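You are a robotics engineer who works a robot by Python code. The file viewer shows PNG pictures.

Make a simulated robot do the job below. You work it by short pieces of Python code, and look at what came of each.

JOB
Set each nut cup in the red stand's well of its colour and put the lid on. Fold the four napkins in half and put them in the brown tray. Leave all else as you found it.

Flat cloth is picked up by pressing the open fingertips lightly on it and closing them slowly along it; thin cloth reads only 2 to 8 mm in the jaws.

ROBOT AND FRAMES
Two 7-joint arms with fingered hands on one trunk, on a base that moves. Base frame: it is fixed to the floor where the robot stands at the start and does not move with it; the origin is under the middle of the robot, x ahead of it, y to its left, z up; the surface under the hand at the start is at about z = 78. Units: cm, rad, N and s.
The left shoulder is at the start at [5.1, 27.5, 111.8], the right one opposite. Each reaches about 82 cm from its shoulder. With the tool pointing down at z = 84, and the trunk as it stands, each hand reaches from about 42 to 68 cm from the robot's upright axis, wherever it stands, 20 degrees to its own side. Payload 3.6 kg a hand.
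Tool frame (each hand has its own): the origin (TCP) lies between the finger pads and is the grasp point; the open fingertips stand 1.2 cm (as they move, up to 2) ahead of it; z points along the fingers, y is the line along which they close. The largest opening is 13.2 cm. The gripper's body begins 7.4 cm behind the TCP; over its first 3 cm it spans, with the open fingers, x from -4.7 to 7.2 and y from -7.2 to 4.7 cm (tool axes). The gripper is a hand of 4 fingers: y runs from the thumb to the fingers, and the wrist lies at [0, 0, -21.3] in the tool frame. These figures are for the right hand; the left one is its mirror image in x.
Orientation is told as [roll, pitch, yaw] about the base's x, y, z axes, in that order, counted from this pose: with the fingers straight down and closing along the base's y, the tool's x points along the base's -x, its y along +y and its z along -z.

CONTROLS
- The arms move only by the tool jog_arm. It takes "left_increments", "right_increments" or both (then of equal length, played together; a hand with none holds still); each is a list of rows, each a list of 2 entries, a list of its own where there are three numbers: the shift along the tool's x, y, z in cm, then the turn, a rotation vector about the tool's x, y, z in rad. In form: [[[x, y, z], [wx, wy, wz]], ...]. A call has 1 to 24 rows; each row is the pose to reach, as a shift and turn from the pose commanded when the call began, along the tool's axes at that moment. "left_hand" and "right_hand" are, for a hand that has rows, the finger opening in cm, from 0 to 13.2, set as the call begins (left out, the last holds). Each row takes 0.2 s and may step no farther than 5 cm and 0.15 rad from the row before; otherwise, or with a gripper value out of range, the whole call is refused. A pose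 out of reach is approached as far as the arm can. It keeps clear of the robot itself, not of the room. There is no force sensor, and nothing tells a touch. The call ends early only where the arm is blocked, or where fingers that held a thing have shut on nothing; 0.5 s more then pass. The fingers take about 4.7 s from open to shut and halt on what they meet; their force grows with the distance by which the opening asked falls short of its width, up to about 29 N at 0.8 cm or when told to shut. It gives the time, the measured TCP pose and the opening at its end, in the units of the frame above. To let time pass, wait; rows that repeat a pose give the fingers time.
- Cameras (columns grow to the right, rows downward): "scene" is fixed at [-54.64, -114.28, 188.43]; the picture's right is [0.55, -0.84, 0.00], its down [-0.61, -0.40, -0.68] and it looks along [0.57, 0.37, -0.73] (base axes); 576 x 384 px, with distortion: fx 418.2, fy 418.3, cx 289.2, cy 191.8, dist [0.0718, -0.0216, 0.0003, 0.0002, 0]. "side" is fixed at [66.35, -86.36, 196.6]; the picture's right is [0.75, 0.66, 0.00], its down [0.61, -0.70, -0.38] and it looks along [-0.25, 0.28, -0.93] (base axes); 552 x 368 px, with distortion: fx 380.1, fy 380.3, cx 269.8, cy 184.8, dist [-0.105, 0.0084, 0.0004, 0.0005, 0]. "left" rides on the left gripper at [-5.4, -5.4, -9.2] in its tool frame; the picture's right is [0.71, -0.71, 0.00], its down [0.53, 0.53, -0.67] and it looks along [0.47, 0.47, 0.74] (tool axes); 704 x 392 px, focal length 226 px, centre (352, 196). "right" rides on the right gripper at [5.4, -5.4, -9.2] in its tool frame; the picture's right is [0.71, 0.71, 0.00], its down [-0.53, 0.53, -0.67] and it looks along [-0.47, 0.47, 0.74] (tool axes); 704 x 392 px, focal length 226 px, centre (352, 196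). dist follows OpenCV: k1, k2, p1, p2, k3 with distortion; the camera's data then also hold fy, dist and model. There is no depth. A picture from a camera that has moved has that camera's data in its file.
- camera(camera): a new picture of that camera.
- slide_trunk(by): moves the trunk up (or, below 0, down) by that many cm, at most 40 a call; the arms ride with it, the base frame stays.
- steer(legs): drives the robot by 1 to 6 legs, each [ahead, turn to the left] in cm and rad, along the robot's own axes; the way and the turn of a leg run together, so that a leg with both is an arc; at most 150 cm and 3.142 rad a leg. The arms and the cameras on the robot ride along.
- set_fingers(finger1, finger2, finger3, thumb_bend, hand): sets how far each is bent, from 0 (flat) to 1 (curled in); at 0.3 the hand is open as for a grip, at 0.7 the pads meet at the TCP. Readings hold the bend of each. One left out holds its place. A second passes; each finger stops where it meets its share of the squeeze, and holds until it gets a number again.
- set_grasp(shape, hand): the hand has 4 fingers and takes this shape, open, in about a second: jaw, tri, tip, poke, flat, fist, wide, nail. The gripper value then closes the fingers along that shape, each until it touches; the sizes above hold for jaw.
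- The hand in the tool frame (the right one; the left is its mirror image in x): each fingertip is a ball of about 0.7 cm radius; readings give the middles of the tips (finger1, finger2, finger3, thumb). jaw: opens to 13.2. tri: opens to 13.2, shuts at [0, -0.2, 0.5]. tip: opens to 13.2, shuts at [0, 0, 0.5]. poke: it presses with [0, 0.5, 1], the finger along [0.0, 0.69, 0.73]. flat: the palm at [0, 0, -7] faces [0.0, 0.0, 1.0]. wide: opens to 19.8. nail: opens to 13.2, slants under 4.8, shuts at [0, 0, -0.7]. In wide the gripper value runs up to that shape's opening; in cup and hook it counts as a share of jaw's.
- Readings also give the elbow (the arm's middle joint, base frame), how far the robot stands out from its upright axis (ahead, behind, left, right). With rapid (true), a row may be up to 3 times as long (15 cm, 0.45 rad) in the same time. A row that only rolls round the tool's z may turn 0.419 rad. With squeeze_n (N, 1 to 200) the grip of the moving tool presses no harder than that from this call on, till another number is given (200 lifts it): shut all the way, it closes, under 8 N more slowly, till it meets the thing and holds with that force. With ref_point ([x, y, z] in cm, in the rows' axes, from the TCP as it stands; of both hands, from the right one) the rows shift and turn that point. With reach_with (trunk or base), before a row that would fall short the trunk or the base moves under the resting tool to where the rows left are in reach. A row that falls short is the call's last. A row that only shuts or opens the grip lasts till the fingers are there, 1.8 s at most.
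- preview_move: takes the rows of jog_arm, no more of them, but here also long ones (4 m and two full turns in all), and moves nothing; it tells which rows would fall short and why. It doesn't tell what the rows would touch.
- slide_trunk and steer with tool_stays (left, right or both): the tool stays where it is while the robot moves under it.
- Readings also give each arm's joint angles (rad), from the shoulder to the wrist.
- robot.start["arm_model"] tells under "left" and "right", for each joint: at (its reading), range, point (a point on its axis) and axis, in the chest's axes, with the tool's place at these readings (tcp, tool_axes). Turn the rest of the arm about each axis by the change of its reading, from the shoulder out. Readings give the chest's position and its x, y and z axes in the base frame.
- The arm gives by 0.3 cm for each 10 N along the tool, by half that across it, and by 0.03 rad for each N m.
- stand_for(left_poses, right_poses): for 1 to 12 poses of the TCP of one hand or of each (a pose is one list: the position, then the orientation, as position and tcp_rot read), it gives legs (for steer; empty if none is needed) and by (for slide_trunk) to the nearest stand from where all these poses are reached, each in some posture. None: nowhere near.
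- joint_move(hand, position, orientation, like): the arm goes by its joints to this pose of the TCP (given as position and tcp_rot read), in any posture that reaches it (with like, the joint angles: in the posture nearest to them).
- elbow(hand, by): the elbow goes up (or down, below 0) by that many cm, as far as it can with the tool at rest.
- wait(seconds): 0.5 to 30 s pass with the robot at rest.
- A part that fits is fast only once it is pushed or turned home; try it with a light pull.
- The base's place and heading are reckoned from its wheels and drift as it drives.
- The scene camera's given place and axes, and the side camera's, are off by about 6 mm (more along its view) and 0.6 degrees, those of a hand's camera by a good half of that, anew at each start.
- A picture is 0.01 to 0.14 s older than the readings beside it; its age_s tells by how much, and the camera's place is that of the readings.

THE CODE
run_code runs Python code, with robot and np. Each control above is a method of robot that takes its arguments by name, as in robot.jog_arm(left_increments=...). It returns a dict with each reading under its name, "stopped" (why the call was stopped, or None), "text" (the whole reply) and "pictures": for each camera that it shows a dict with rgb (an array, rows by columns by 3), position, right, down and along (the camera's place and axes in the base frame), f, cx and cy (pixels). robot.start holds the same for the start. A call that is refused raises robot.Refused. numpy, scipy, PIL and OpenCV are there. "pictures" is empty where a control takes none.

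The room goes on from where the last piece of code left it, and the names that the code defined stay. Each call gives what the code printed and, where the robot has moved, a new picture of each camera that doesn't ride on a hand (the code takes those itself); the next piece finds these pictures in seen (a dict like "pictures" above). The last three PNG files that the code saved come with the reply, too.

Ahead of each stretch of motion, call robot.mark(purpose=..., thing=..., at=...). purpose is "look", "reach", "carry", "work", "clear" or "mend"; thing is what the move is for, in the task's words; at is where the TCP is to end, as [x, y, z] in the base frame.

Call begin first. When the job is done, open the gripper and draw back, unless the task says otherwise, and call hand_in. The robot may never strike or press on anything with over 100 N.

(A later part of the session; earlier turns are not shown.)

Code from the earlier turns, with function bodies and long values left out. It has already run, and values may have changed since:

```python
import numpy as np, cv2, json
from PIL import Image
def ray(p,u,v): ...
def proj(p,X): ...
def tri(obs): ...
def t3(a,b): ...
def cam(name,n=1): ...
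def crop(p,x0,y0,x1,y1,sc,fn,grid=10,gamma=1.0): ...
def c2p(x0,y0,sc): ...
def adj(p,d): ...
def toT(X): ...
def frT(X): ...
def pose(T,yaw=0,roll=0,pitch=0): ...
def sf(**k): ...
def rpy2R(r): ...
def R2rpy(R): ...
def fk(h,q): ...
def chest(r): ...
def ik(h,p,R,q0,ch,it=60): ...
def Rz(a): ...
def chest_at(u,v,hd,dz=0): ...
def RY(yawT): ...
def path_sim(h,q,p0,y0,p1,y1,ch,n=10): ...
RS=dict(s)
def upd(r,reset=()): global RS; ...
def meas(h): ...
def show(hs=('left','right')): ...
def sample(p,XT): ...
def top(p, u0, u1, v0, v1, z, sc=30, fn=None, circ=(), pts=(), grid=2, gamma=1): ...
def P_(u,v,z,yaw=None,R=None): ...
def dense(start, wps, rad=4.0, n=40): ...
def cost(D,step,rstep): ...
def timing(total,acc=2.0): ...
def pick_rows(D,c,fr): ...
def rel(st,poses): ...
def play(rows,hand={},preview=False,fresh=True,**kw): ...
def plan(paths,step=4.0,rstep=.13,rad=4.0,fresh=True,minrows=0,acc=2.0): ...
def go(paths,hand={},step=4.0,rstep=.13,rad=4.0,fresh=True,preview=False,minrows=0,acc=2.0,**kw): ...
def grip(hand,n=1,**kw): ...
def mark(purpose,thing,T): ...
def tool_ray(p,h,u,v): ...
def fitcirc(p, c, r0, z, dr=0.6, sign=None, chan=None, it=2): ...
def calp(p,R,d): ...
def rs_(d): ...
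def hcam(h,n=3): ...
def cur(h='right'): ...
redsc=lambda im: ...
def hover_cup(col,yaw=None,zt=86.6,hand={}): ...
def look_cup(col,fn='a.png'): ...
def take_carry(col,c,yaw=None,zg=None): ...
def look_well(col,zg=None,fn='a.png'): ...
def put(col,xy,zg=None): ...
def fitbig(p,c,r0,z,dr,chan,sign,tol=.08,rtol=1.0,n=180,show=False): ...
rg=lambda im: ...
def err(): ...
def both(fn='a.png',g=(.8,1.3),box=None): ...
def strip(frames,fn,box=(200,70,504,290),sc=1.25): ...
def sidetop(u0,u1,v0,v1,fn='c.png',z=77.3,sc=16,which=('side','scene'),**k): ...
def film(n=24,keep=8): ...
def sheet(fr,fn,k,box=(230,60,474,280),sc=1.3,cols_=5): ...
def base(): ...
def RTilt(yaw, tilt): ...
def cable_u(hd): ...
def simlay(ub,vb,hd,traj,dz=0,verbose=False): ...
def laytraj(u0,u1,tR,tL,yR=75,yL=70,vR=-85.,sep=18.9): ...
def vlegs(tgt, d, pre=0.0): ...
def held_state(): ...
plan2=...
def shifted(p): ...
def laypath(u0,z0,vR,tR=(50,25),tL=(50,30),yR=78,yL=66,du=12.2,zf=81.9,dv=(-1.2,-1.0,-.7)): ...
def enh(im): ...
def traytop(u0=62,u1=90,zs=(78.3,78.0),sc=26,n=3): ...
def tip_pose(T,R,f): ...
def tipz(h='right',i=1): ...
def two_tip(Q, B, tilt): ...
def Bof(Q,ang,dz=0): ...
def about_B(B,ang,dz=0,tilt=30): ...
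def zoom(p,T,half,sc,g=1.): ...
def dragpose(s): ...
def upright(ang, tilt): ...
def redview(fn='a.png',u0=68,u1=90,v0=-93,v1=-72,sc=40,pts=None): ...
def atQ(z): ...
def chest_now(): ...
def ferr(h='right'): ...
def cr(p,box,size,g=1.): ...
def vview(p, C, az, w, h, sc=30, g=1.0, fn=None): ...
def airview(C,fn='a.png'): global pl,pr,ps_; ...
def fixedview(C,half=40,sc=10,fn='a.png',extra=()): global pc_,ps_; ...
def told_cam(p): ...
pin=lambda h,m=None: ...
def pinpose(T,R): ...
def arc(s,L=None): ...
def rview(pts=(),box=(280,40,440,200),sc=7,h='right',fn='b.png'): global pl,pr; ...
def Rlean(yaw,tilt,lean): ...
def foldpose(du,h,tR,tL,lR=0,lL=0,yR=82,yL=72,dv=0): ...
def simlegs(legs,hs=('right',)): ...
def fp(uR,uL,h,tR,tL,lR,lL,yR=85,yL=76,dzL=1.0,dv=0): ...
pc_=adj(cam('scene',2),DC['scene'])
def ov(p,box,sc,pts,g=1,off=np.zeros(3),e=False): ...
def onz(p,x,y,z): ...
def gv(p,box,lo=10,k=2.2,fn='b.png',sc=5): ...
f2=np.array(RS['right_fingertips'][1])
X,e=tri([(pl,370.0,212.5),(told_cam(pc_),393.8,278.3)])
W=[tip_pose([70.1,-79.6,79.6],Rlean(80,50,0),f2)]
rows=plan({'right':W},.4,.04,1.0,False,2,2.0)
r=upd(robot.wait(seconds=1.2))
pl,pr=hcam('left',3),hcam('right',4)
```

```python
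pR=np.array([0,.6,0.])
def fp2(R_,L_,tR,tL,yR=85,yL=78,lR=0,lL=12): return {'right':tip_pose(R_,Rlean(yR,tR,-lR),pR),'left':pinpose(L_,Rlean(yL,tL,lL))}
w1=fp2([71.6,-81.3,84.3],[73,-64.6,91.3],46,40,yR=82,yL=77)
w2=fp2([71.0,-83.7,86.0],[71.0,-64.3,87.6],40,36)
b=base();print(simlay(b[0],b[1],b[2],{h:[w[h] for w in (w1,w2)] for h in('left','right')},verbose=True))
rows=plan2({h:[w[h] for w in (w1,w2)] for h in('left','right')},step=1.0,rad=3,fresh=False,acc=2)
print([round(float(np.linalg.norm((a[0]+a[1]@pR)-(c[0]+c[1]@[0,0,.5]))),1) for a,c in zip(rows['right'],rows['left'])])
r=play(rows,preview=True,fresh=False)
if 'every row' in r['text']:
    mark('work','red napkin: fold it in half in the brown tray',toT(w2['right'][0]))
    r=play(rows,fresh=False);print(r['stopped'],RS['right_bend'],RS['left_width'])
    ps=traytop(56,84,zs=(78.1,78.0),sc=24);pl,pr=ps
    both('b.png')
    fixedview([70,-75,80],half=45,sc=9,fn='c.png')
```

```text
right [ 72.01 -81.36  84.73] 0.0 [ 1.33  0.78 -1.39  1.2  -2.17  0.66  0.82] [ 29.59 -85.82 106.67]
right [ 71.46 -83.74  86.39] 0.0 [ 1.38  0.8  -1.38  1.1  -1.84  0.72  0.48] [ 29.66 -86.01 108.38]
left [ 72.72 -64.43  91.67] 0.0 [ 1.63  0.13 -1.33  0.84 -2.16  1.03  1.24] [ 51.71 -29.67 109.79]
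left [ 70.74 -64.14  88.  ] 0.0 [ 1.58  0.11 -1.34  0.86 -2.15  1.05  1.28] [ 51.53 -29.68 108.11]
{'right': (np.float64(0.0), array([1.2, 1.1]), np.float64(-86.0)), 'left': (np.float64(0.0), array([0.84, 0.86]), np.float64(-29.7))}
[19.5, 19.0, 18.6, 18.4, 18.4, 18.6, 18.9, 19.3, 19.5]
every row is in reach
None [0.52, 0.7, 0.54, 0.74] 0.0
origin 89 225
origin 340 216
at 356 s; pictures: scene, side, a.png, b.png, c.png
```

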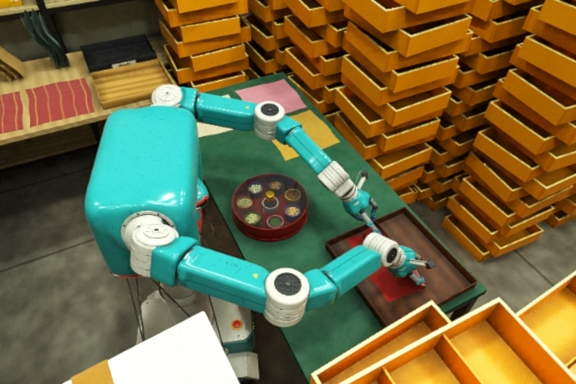

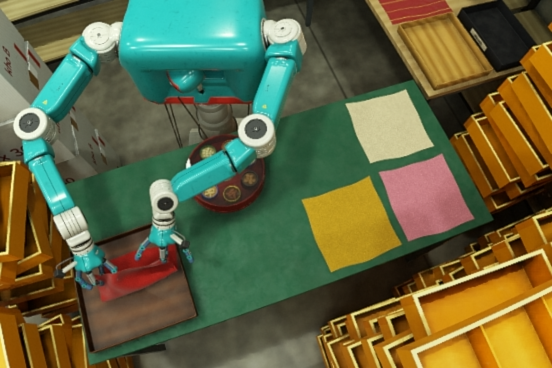

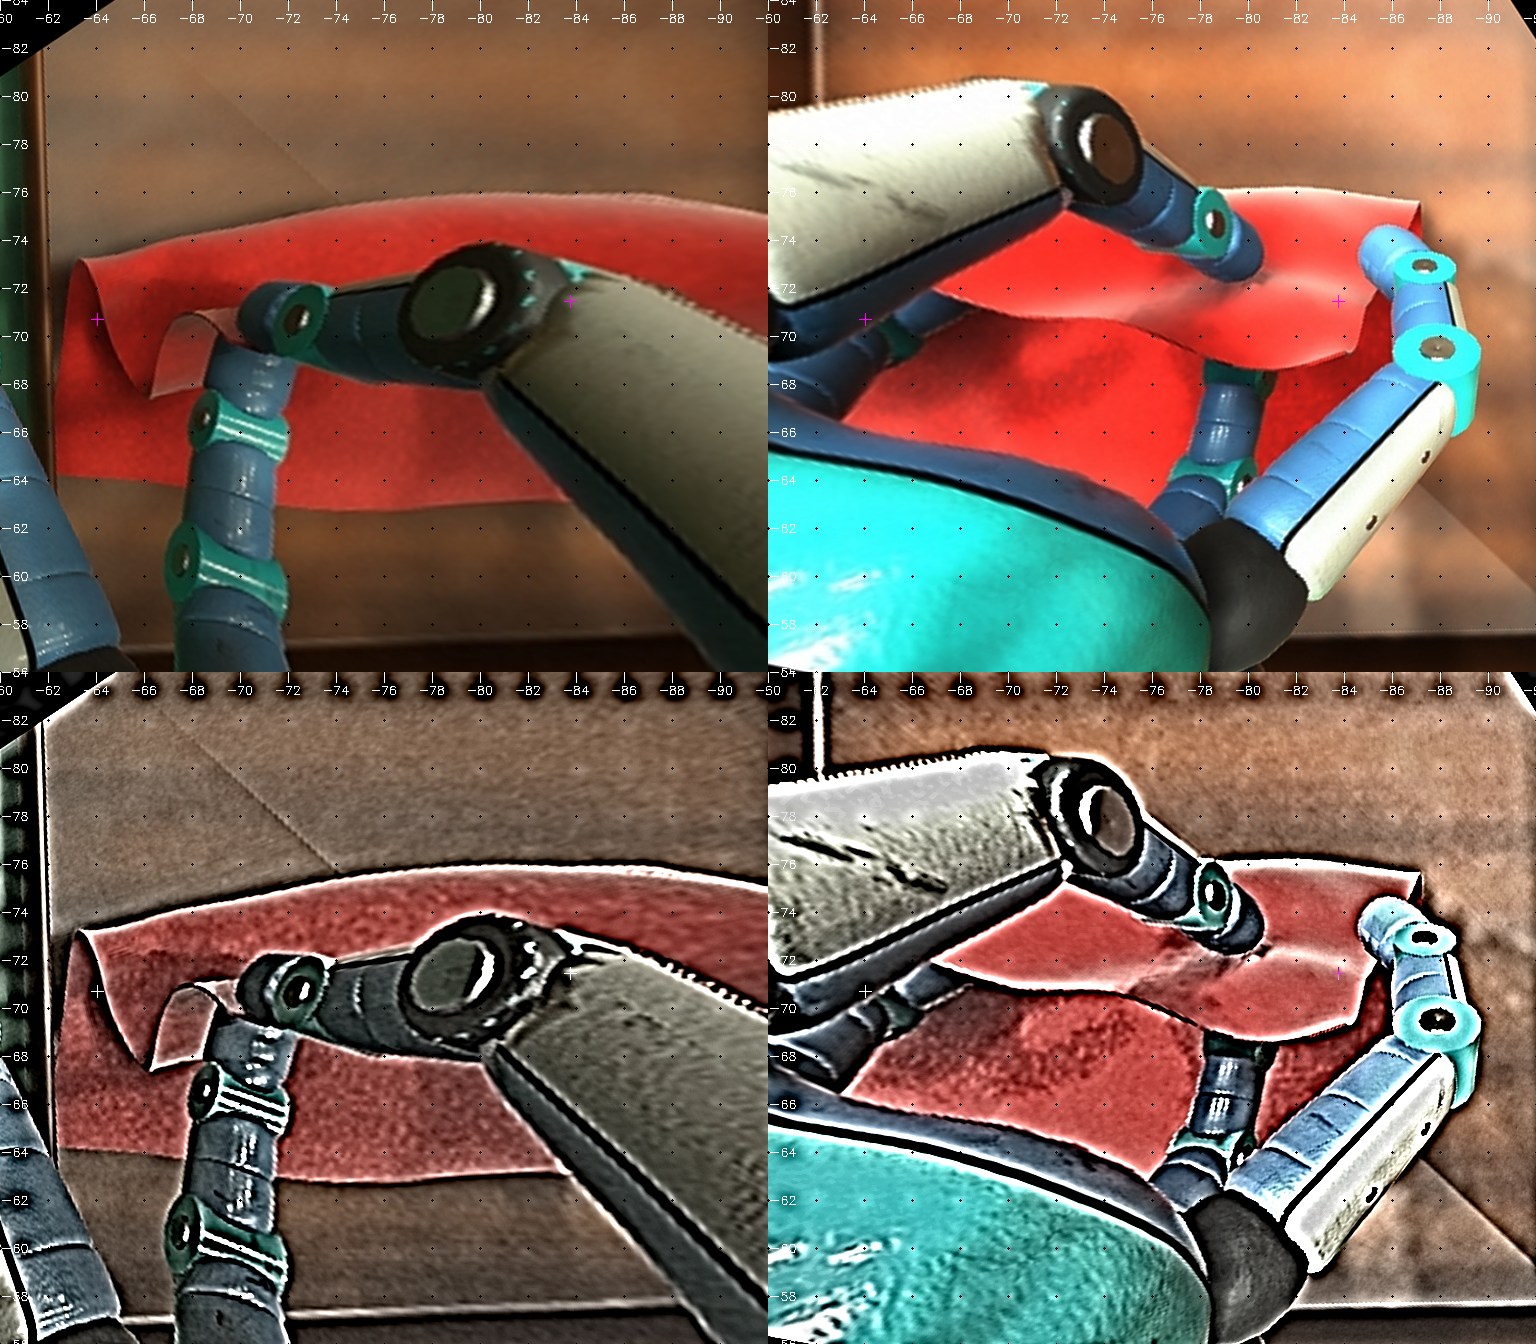

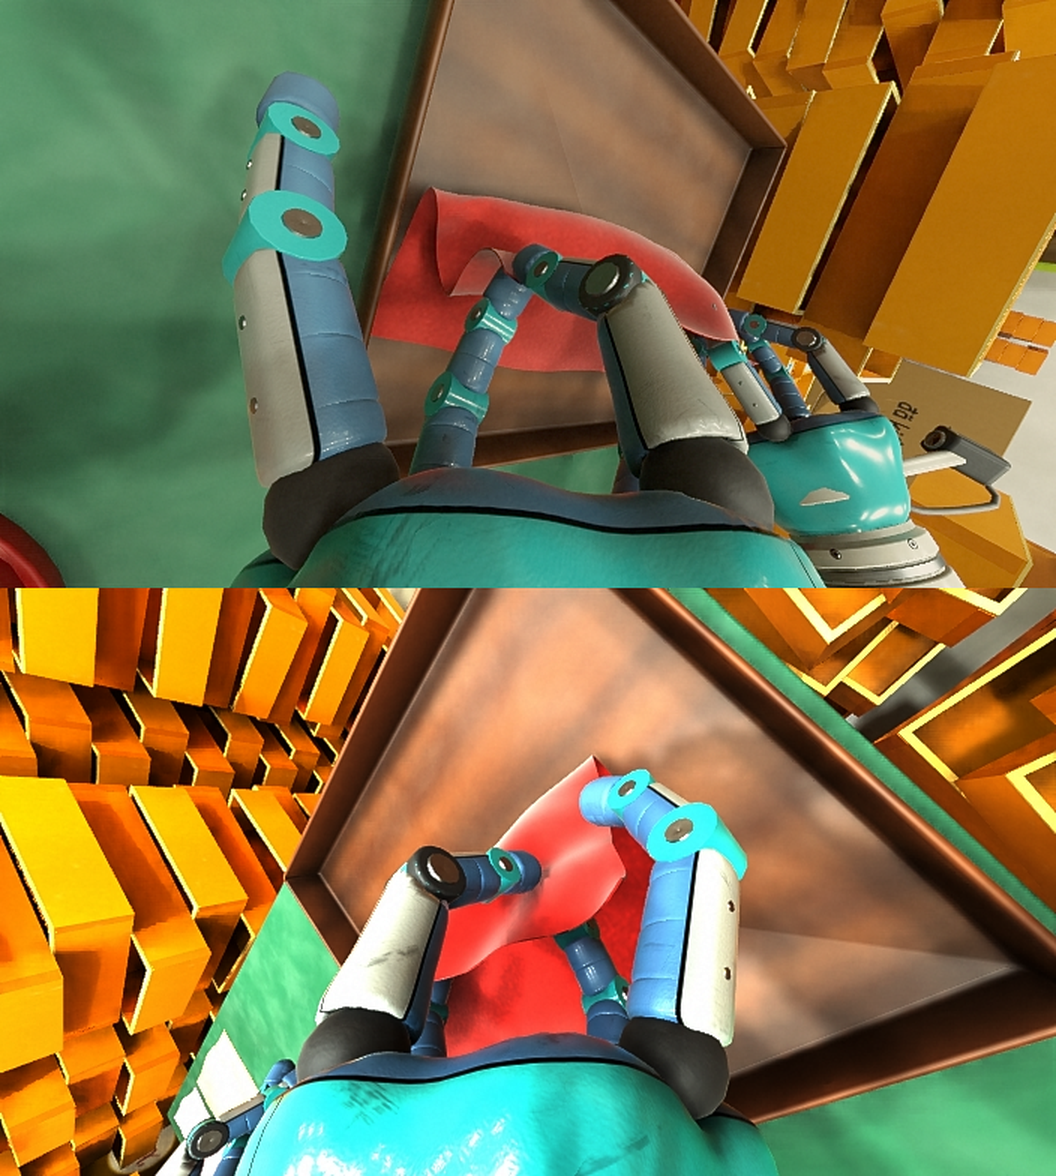

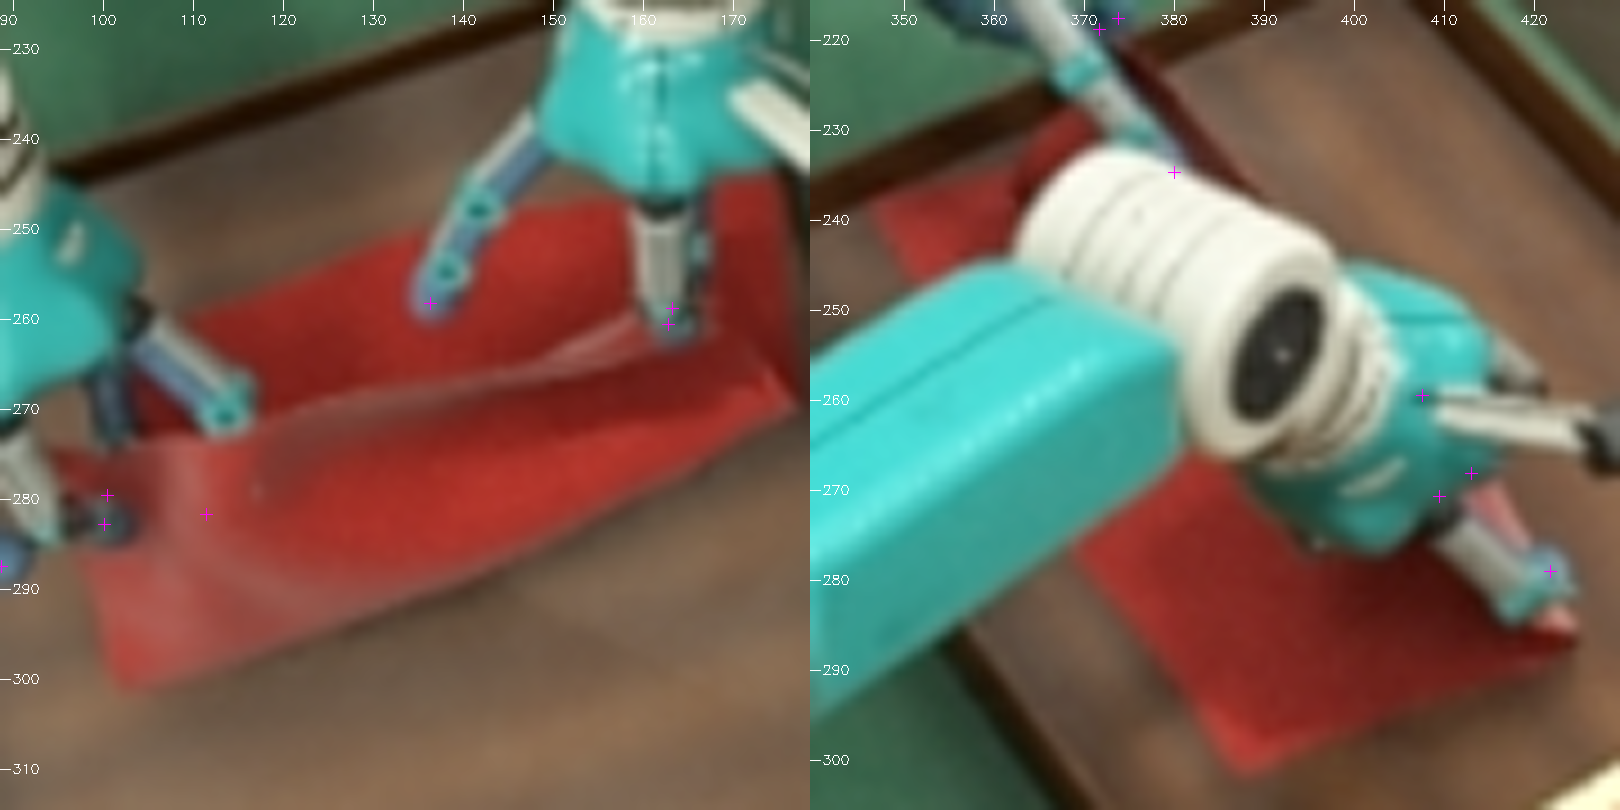

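```python
w3=fp2([75.3,-83.5,87.8],[77.6,-63.9,90.6],44,50,yR=85,yL=76)
w2b=fp2([72.5,-83.6,87.2],[73.5,-64.1,90.6],42,42,yR=85,yL=77)
b=base();print(simlay(b[0],b[1],b[2],{h:[w[h] for w in (w2b,w3,)] for h in('left','right')},verbose=True))
rows=plan2({h:[w[h] for w in (w2b,w3)] for h in('left','right')},step=1.2,rad=3,fresh=False,acc=2)
print([round(float(np.linalg.norm((a[0]+a[1]@pR)-(c[0]+c[1]@[0,0,.5]))),1) for a,c in zip(rows['right'],rows['left'])])
r=play(rows,preview=True,fresh=False)
if 'every row' in r['text']:
    r=play(rows,fresh=False);print(r['stopped'],RS['right_bend'],RS['left_width']);show()
    ps=traytop(56,84,zs=(78.1,78.0),sc=24);pl,pr=ps
    both('b.png')
    fixedview([70,-75,80],half=45,sc=9,fn='c.png')
```

```text
right [ 72.94 -83.64  87.6 ] 0.0 [ 1.39  0.77 -1.37  1.04 -1.84  0.7   0.45] [ 30.4  -85.26 108.46]
right [ 75.73 -83.54  88.22] 0.0 [ 1.41  0.67 -1.34  0.86 -1.79  0.67  0.34] [ 32.4  -82.81 107.91]
left [ 73.2  -63.93  90.96] 0.0 [ 1.61  0.15 -1.36  0.88 -2.21  1.01  1.29] [ 52.16 -28.95 109.33]
left [ 77.26 -63.71  90.91] 0.0 [ 1.59  0.14 -1.41  0.79 -2.33  0.87  1.29] [ 52.02 -29.03 108.44]
{'right': (np.float64(0.0), array([1.04, 0.86]), np.float64(-85.3)), 'left': (np.float64(0.0), array([0.88, 0.79]), np.float64(-29.0))}
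[19.5, 19.6, 19.7, 19.8, 19.8, 19.9, 19.9, 19.9]
every row is in reach
None [0.52, 0.7, 0.54, 0.74] 0.0
t 358.5 base [ 12.25 -35.98] -19.5 chest [-6.31, -38.27, 109.26] [0.6474, -0.7603, -0.0531]
left [ 77.15 -63.67  90.88] [-50.42   7.79  66.7 ] w 0.0 elbow [ 52.89 -28.47 108.49] q [1.592, 0.164, -1.405, 0.846, -2.337, 0.902, 1.325]
right [ 75.7  -83.59  88.23] [-43.95  -0.06  85.04] w 2.21 elbow [ 32.3  -83.43 108.09] q [1.407, 0.702, -1.34, 0.915, -1.803, 0.682, 0.367]
origin 89 225
origin 340 216
at 359 s; pictures: scene, side, a.png, b.png, c.png
```

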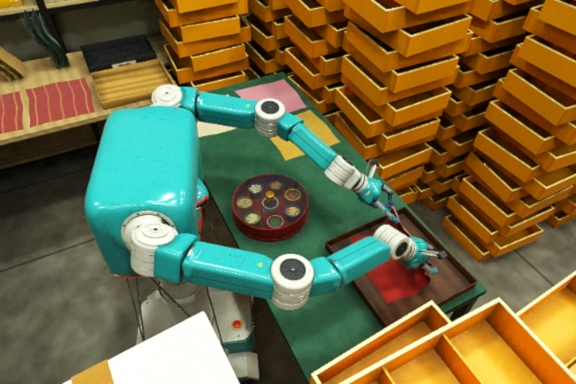

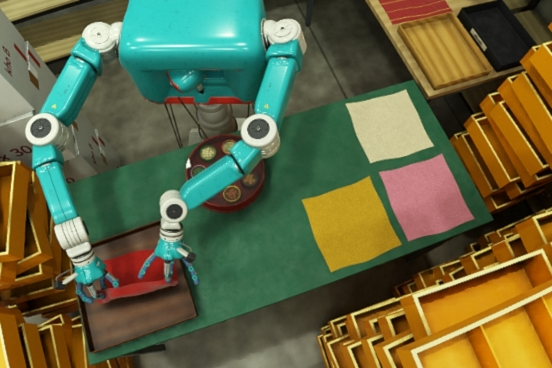

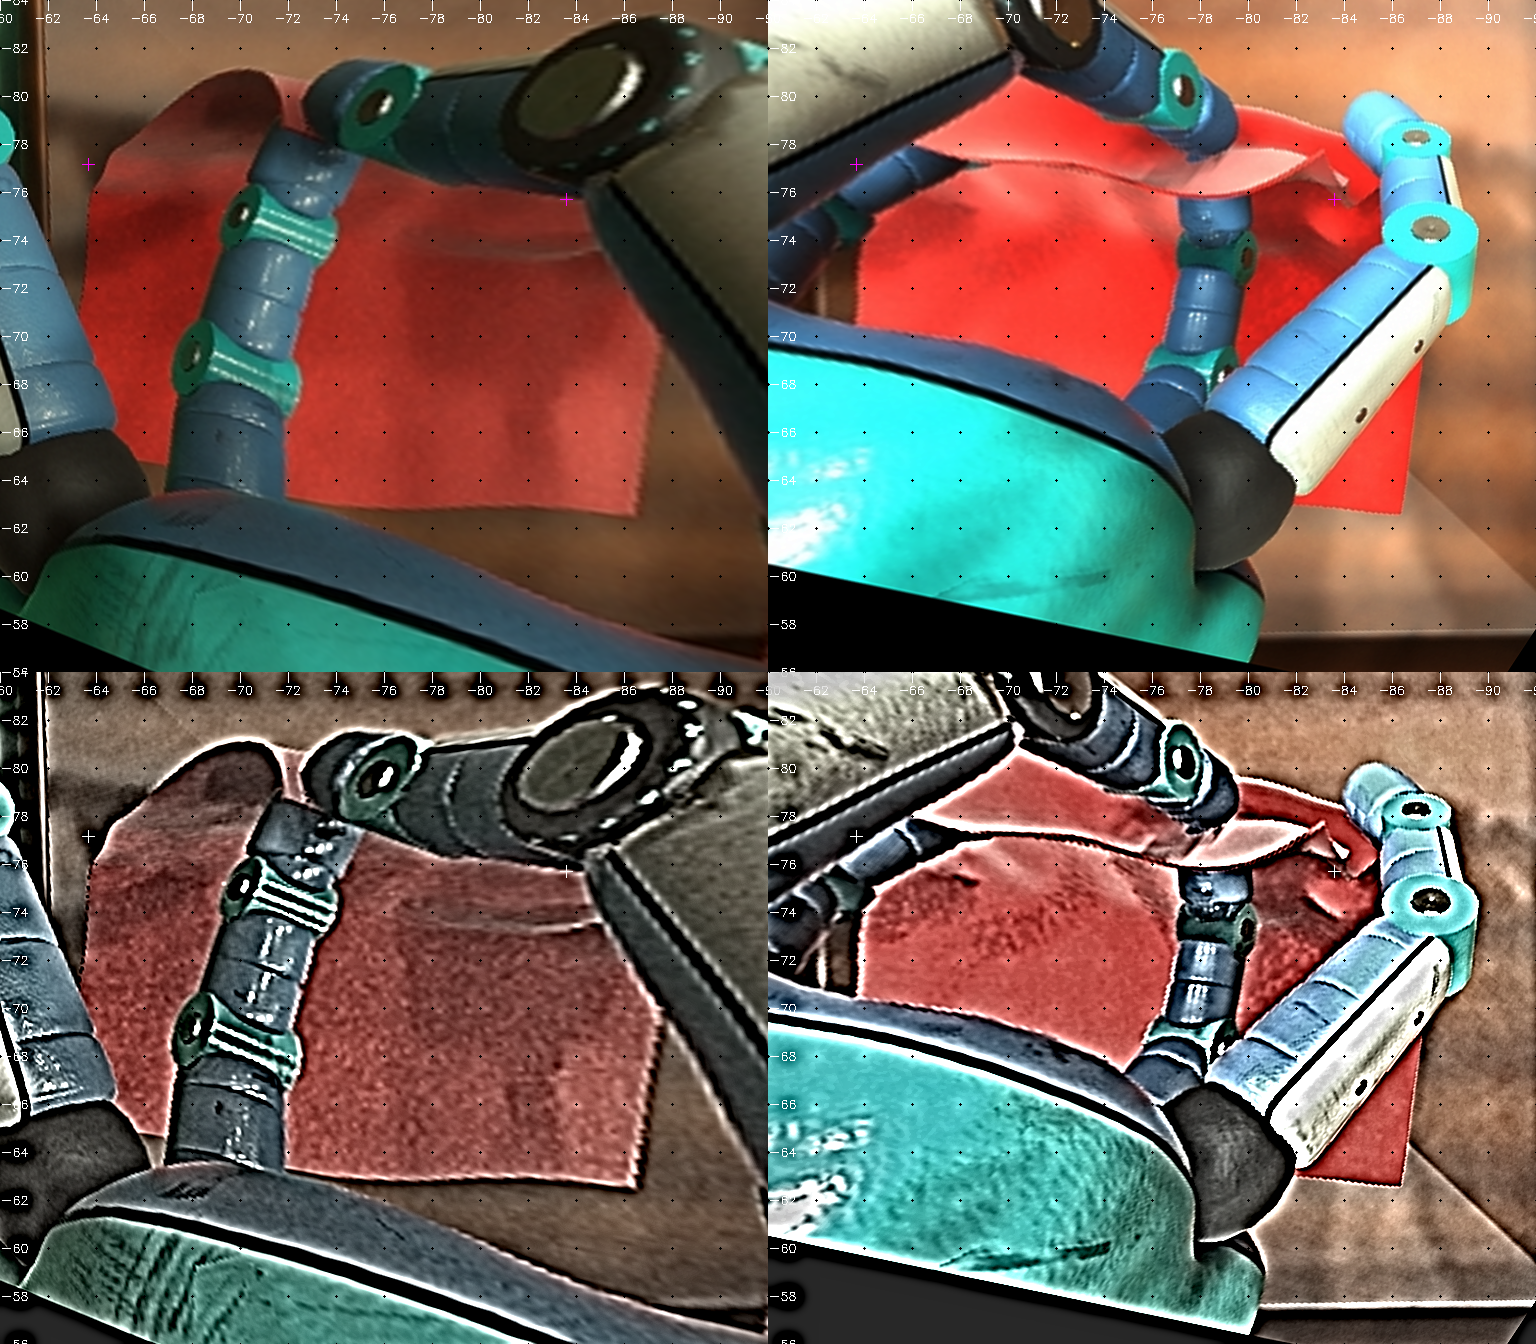

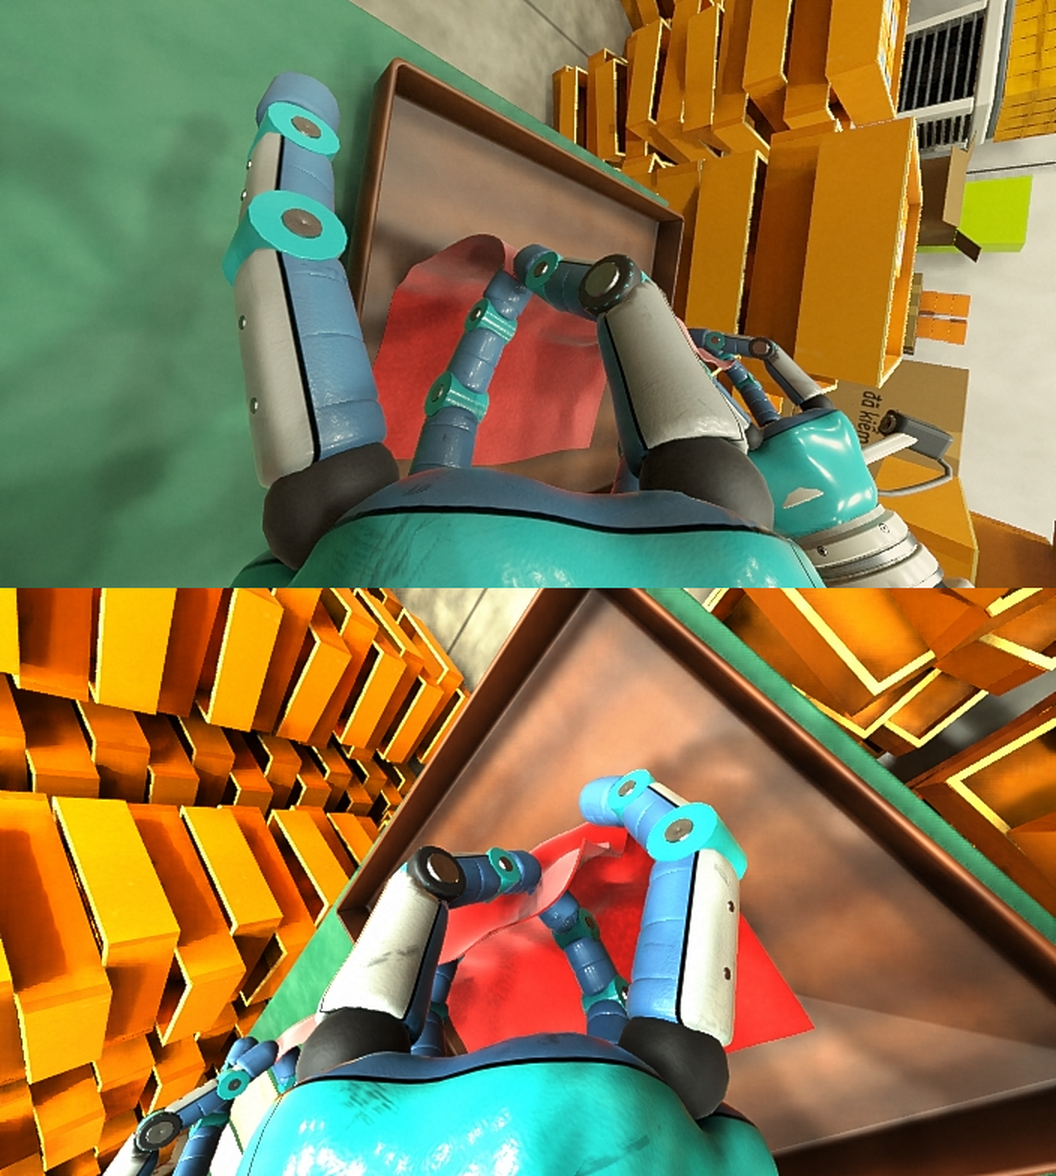

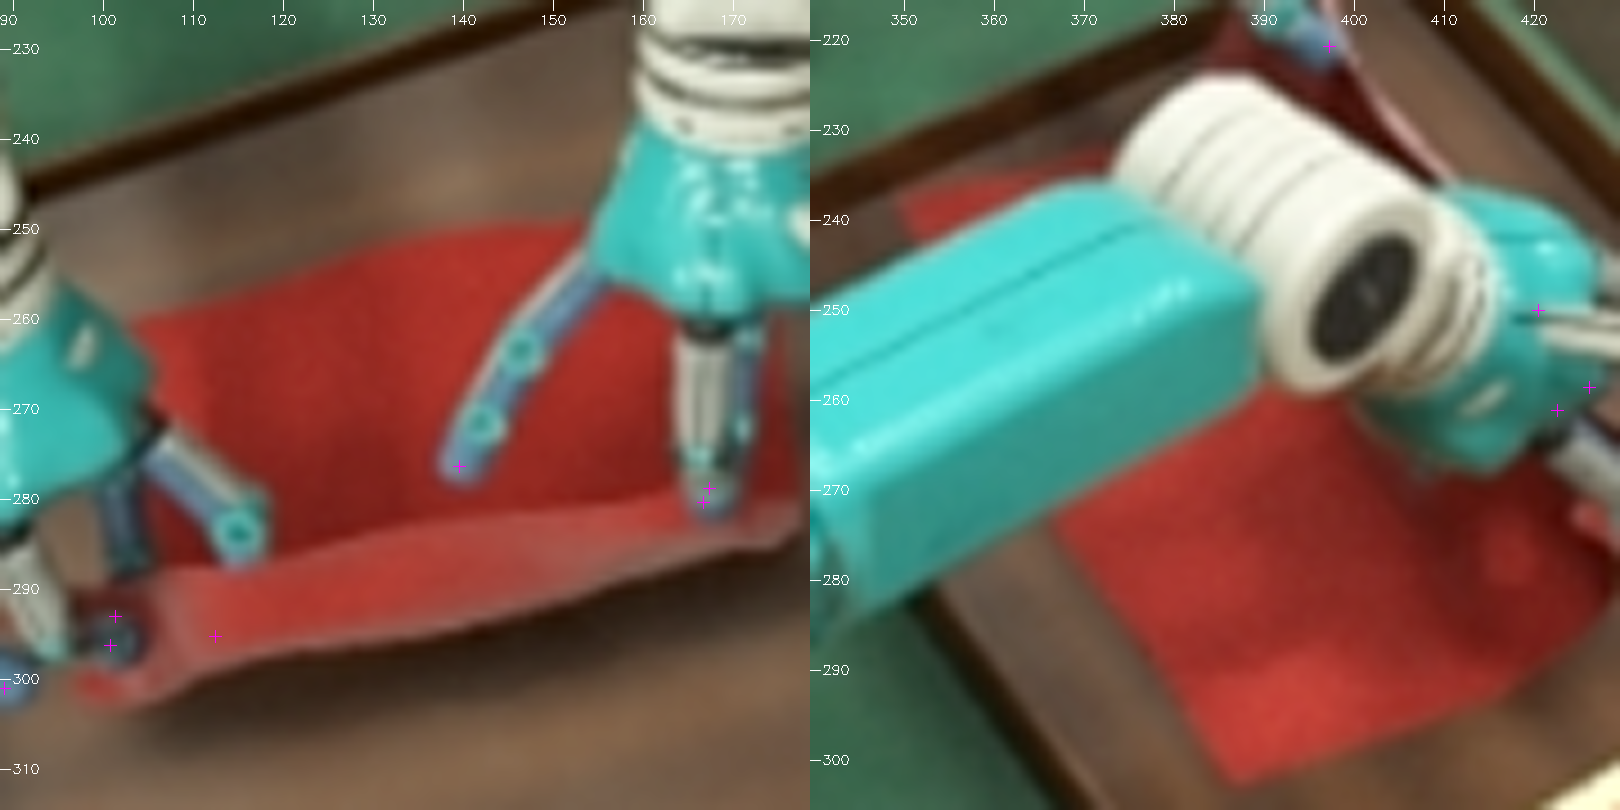

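```python
print('BL',onz(told_cam(pc_),349.2,238.3,78.0),'BR',onz(told_cam(pc_),387,302.5,78.0))
w4=fp2([70.2,-83.7,86.2],[72.0,-63.8,87.5],40,38,yR=85,yL=77)
w5=fp2([66.6,-83.8,83.2],[67.8,-63.8,83.8],37,30,yR=86,yL=79,lL=10)
w6=fp2([65.0,-83.9,80.6],[66.1,-63.8,80.6],35,25,yR=86,yL=80,lL=8)
b=base();print(simlay(b[0],b[1],b[2],{h:[w[h] for w in (w4,w5,w6)] for h in('left','right')},verbose=True))
rows=plan2({h:[w[h] for w in (w4,w5,w6)] for h in('left','right')},step=1.3,rad=3,fresh=False,acc=2)
print([round(float(np.linalg.norm((a[0]+a[1]@pR)-(c[0]+c[1]@[0,0,.5]))),1) for a,c in zip(rows['right'],rows['left'])])
r=play(rows,preview=True,fresh=False)
if 'every row' in r['text']:
    mark('work','red napkin: fold it in half in the brown tray',toT(w6['right'][0]))
    r=play(rows,fresh=False);print(r['stopped'],RS['right_bend'],RS['left_width']);ferr('left');ferr('right')
    ps=traytop(56,84,zs=(78.4,78.4),sc=24);pl,pr=ps
    both('b.png')
    fixedview([68,-75,79],half=45,sc=9,fn='c.png')
```

```text
BL [ 65.05 -61.88  78.  ] BR [ 62.35 -86.15  78.  ]
right [ 70.66 -83.74  86.59] 0.0 [ 1.37  0.83 -1.38  1.15 -1.87  0.73  0.51] [ 28.96 -86.72 108.58]
right [ 67.08 -83.83  83.56] 0.0 [ 1.32  0.91 -1.4   1.29 -1.9   0.73  0.56] [ 26.87 -88.45 107.98]
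right [ 65.49 -83.93  80.94] 0.0 [ 1.28  0.91 -1.42  1.31 -1.92  0.72  0.57] [ 26.3  -88.77 107.07]
left [ 71.73 -63.63  87.89] 0.0 [ 1.57  0.14 -1.36  0.89 -2.18  1.02  1.29] [ 52.04 -28.91 107.93]
left [ 67.57 -63.67  84.23] 0.0 [ 1.54  0.07 -1.35  0.86 -2.12  1.11  1.32] [ 50.83 -30.3  106.54]
left [ 65.91 -63.7   81.05] 0.0 [ 1.51 -0.01 -1.34  0.73 -2.06  1.13  1.28] [ 49.11 -32.02 105.12]
{'right': (np.float64(0.0), array([1.15, 1.29, 1.31]), np.float64(-88.8)), 'left': (np.float64(0.0), array([0.89, 0.86, 0.73]), np.float64(-32.0))}
[19.9, 19.9, 20.0, 20.0, 20.0, 20.0, 20.0, 20.0, 20.0, 20.0, 20.1, 20.1, 20.1, 20.1]
every row is in reach
None [0.52, 0.7, 0.54, 0.76] 0.0
tips [[67.68, -56.4, 79.71], [65.65, -63.63, 80.39], [64.16, -70.98, 81.53], [66.31, -63.78, 80.71]] err [-0.13  0.05 -0.05] [-0.14 -0.06  0.2 ]
tips [[65.51, -87.66, 80.41], [64.2, -83.92, 80.3], [65.86, -80.75, 80.46], [65.47, -84.02, 80.76]] err [-0.1  -0.04 -0.04] [ 0.24 -0.17 -0.24]
origin 88 220
origin 334 220
at 362 s; pictures: scene, side, a.png, b.png, c.png
```

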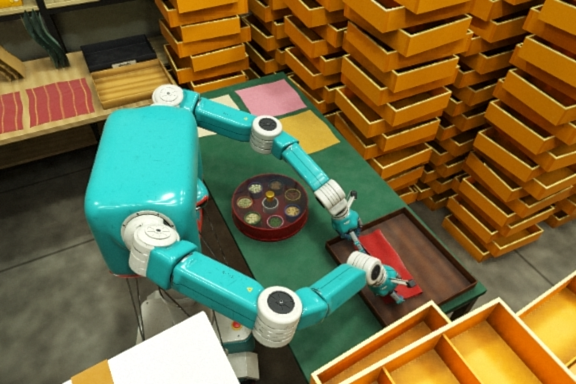

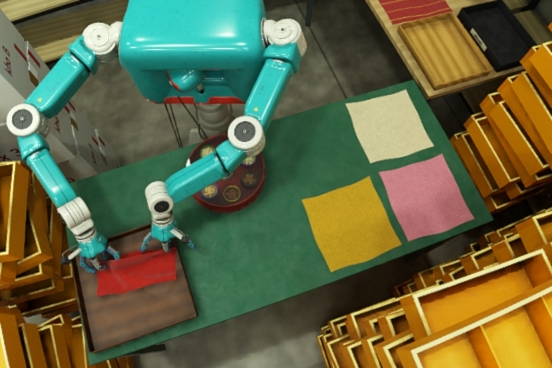

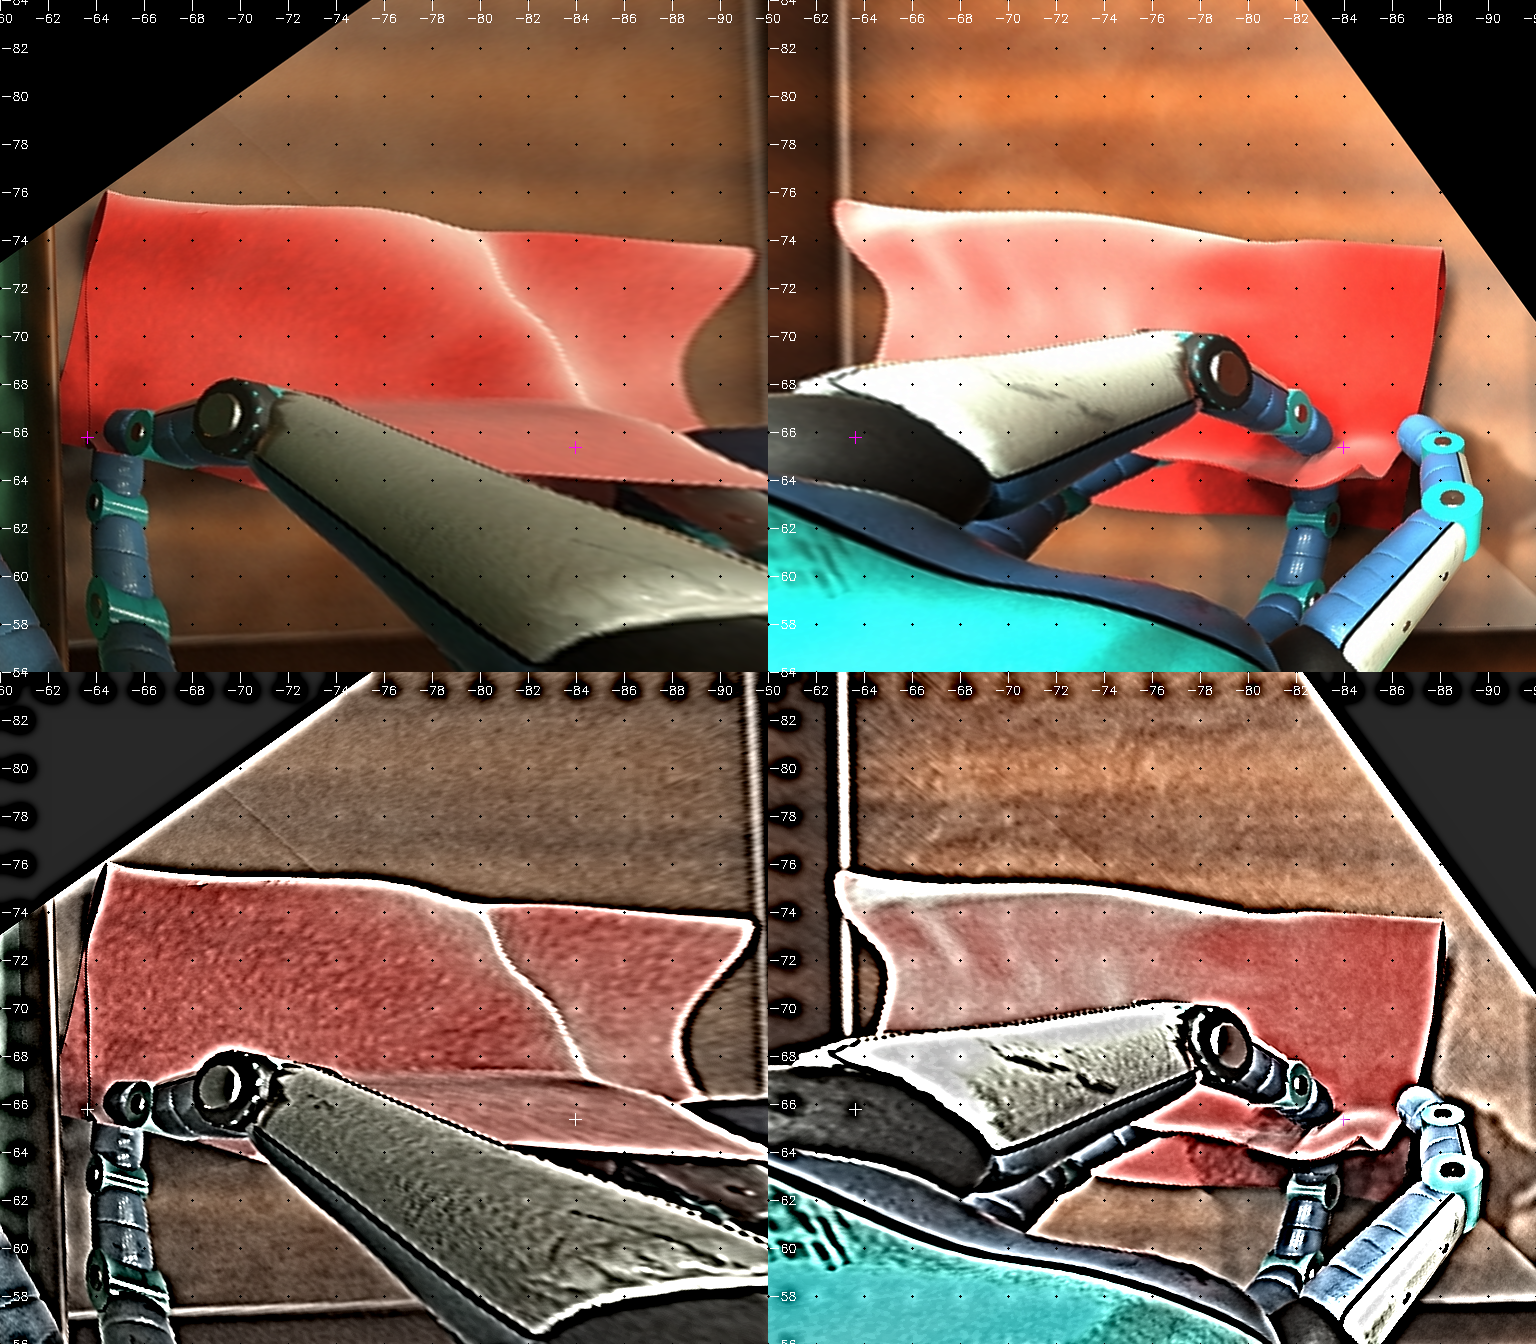

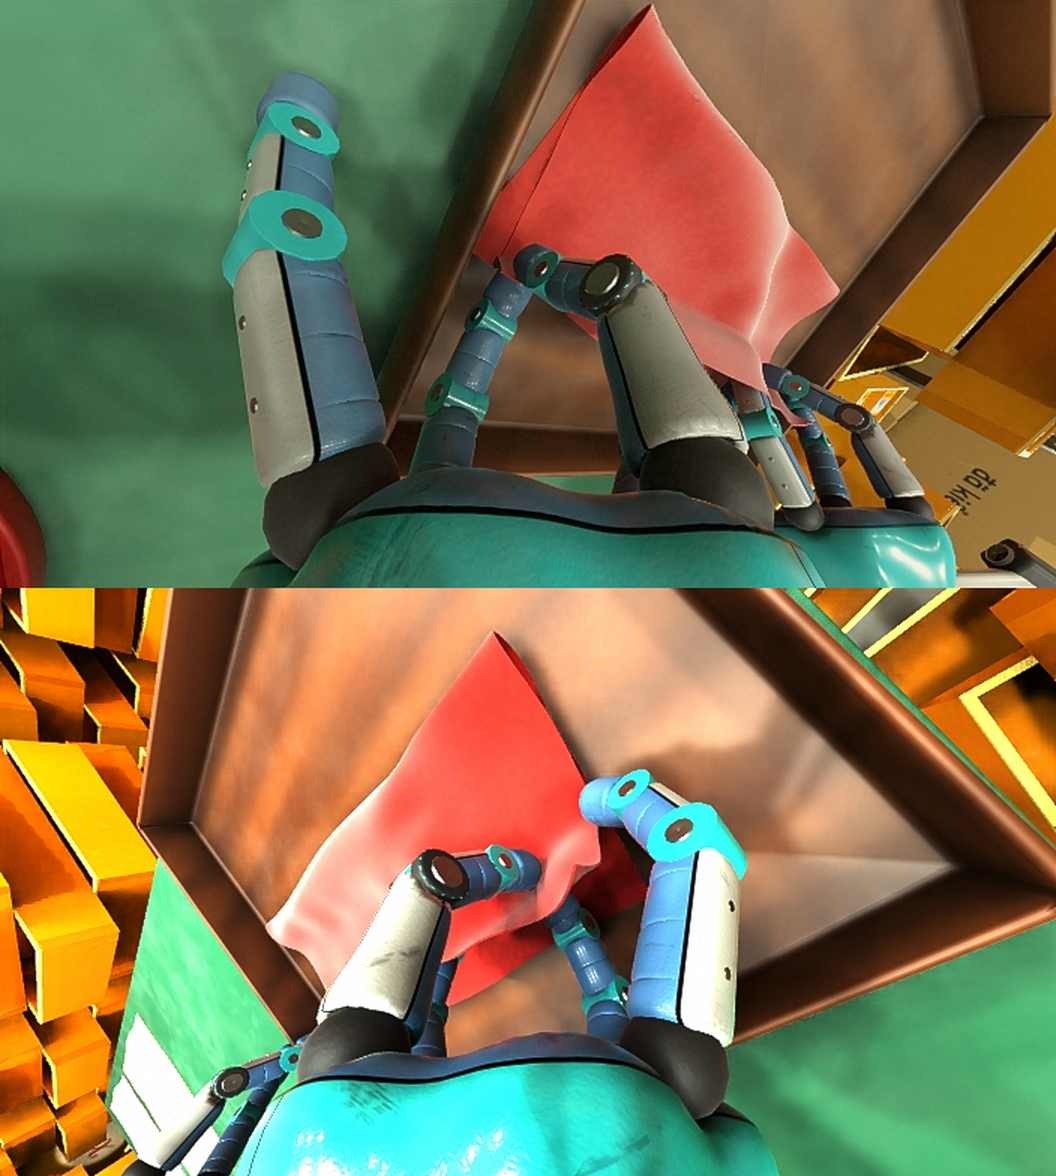

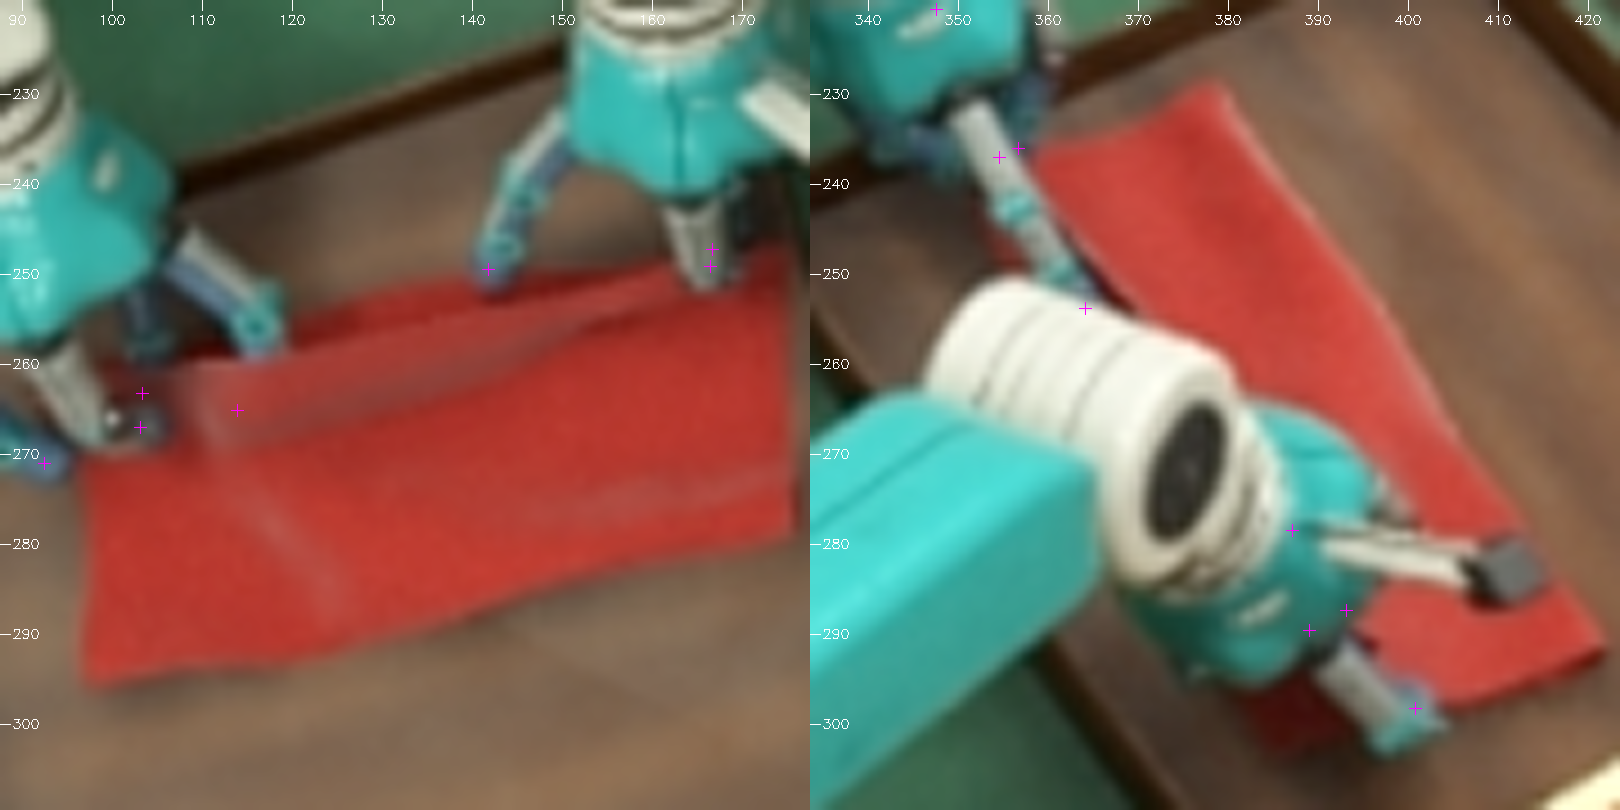

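```python
w7=fp2([62.9,-83.9,80.7],[65.6,-63.7,81.6],27,24,yR=87,yL=80,lL=8)
w8=fp2([61.4,-83.9,81.4],[64.8,-63.6,84.0],19,22,yR=88,yL=80,lL=8)
w9=fp2([60.6,-82.0,90.0],[62.5,-62.0,91.5],18,20,yR=86,yL=79,lL=8)
b=base();print(simlay(b[0],b[1],b[2],{h:[w[h] for w in (w7,w8,w9)] for h in('left','right')},verbose=True))
rows=plan2({h:[w[h] for w in (w7,w8,w9)] for h in('left','right')},step=1.5,rad=1.2,fresh=False,acc=2)
r=play(rows,preview=True,fresh=False)
if 'every row' in r['text']:
    mark('clear','red napkin',toT(w9['right'][0]))
    r=upd(robot.set_fingers(hand='right',thumb_bend=.54,finger2=.65));print(RS['right_bend'],RS['right_fingertips'])
    r=grip({'left':3.2});print(RS['left_width'],RS['right_bend'])
    r=play(rows,fresh=False);print(r['stopped'],RS['right_bend'],RS['left_width'])
    ps=traytop(56,84,zs=(78.3,78.3),sc=24);pl,pr=ps
    both('b.png')
    fixedview([68,-75,79],half=45,sc=9,fn='c.png')
```

```text
right [ 63.43 -83.93  80.97] 0.0 [ 1.32  0.92 -1.44  1.3  -1.76  0.84  0.46] [ 26.56 -88.72 108.21]
right [ 61.97 -83.92  81.6 ] 0.0 [ 1.36  0.9  -1.44  1.24 -1.63  0.99  0.35] [ 27.39 -88.14 109.01]
right [ 61.17 -82.04  90.19] 0.0 [ 1.5   0.98 -1.41  1.37 -1.58  1.16  0.45] [ 26.72 -88.62 113.7 ]
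left [ 65.41 -63.6   82.05] 0.0 [ 1.52  0.01 -1.33  0.77 -2.05  1.17  1.29] [ 49.52 -31.7  105.65]
left [ 64.63 -63.5   84.46] 0.0 [ 1.56  0.03 -1.29  0.82 -2.01  1.23  1.29] [ 50.09 -31.35 106.97]
left [ 62.35 -61.9   91.97] 0.0 [ 1.64  0.17 -1.22  1.06 -1.93  1.39  1.35] [ 52.27 -28.9  110.91]
{'right': (np.float64(0.0), array([1.3 , 1.24, 1.37]), np.float64(-88.7)), 'left': (np.float64(0.0), array([0.77, 0.82, 1.06]), np.float64(-31.7))}
every row is in reach
[0.52, 0.67, 0.54, 0.57] [[3.67, -0.01, 0.61], [0.02, 1.33, 0.34], [-3.25, 0.04, 0.51], [0.0, -2.63, 0.52]]
3.26 [0.52, 0.65, 0.54, 0.54]
None [0.52, 0.65, 0.54, 0.54] 3.23
origin 88 220
origin 334 220
at 367 s; pictures: scene, side, a.png, b.png, c.png
```

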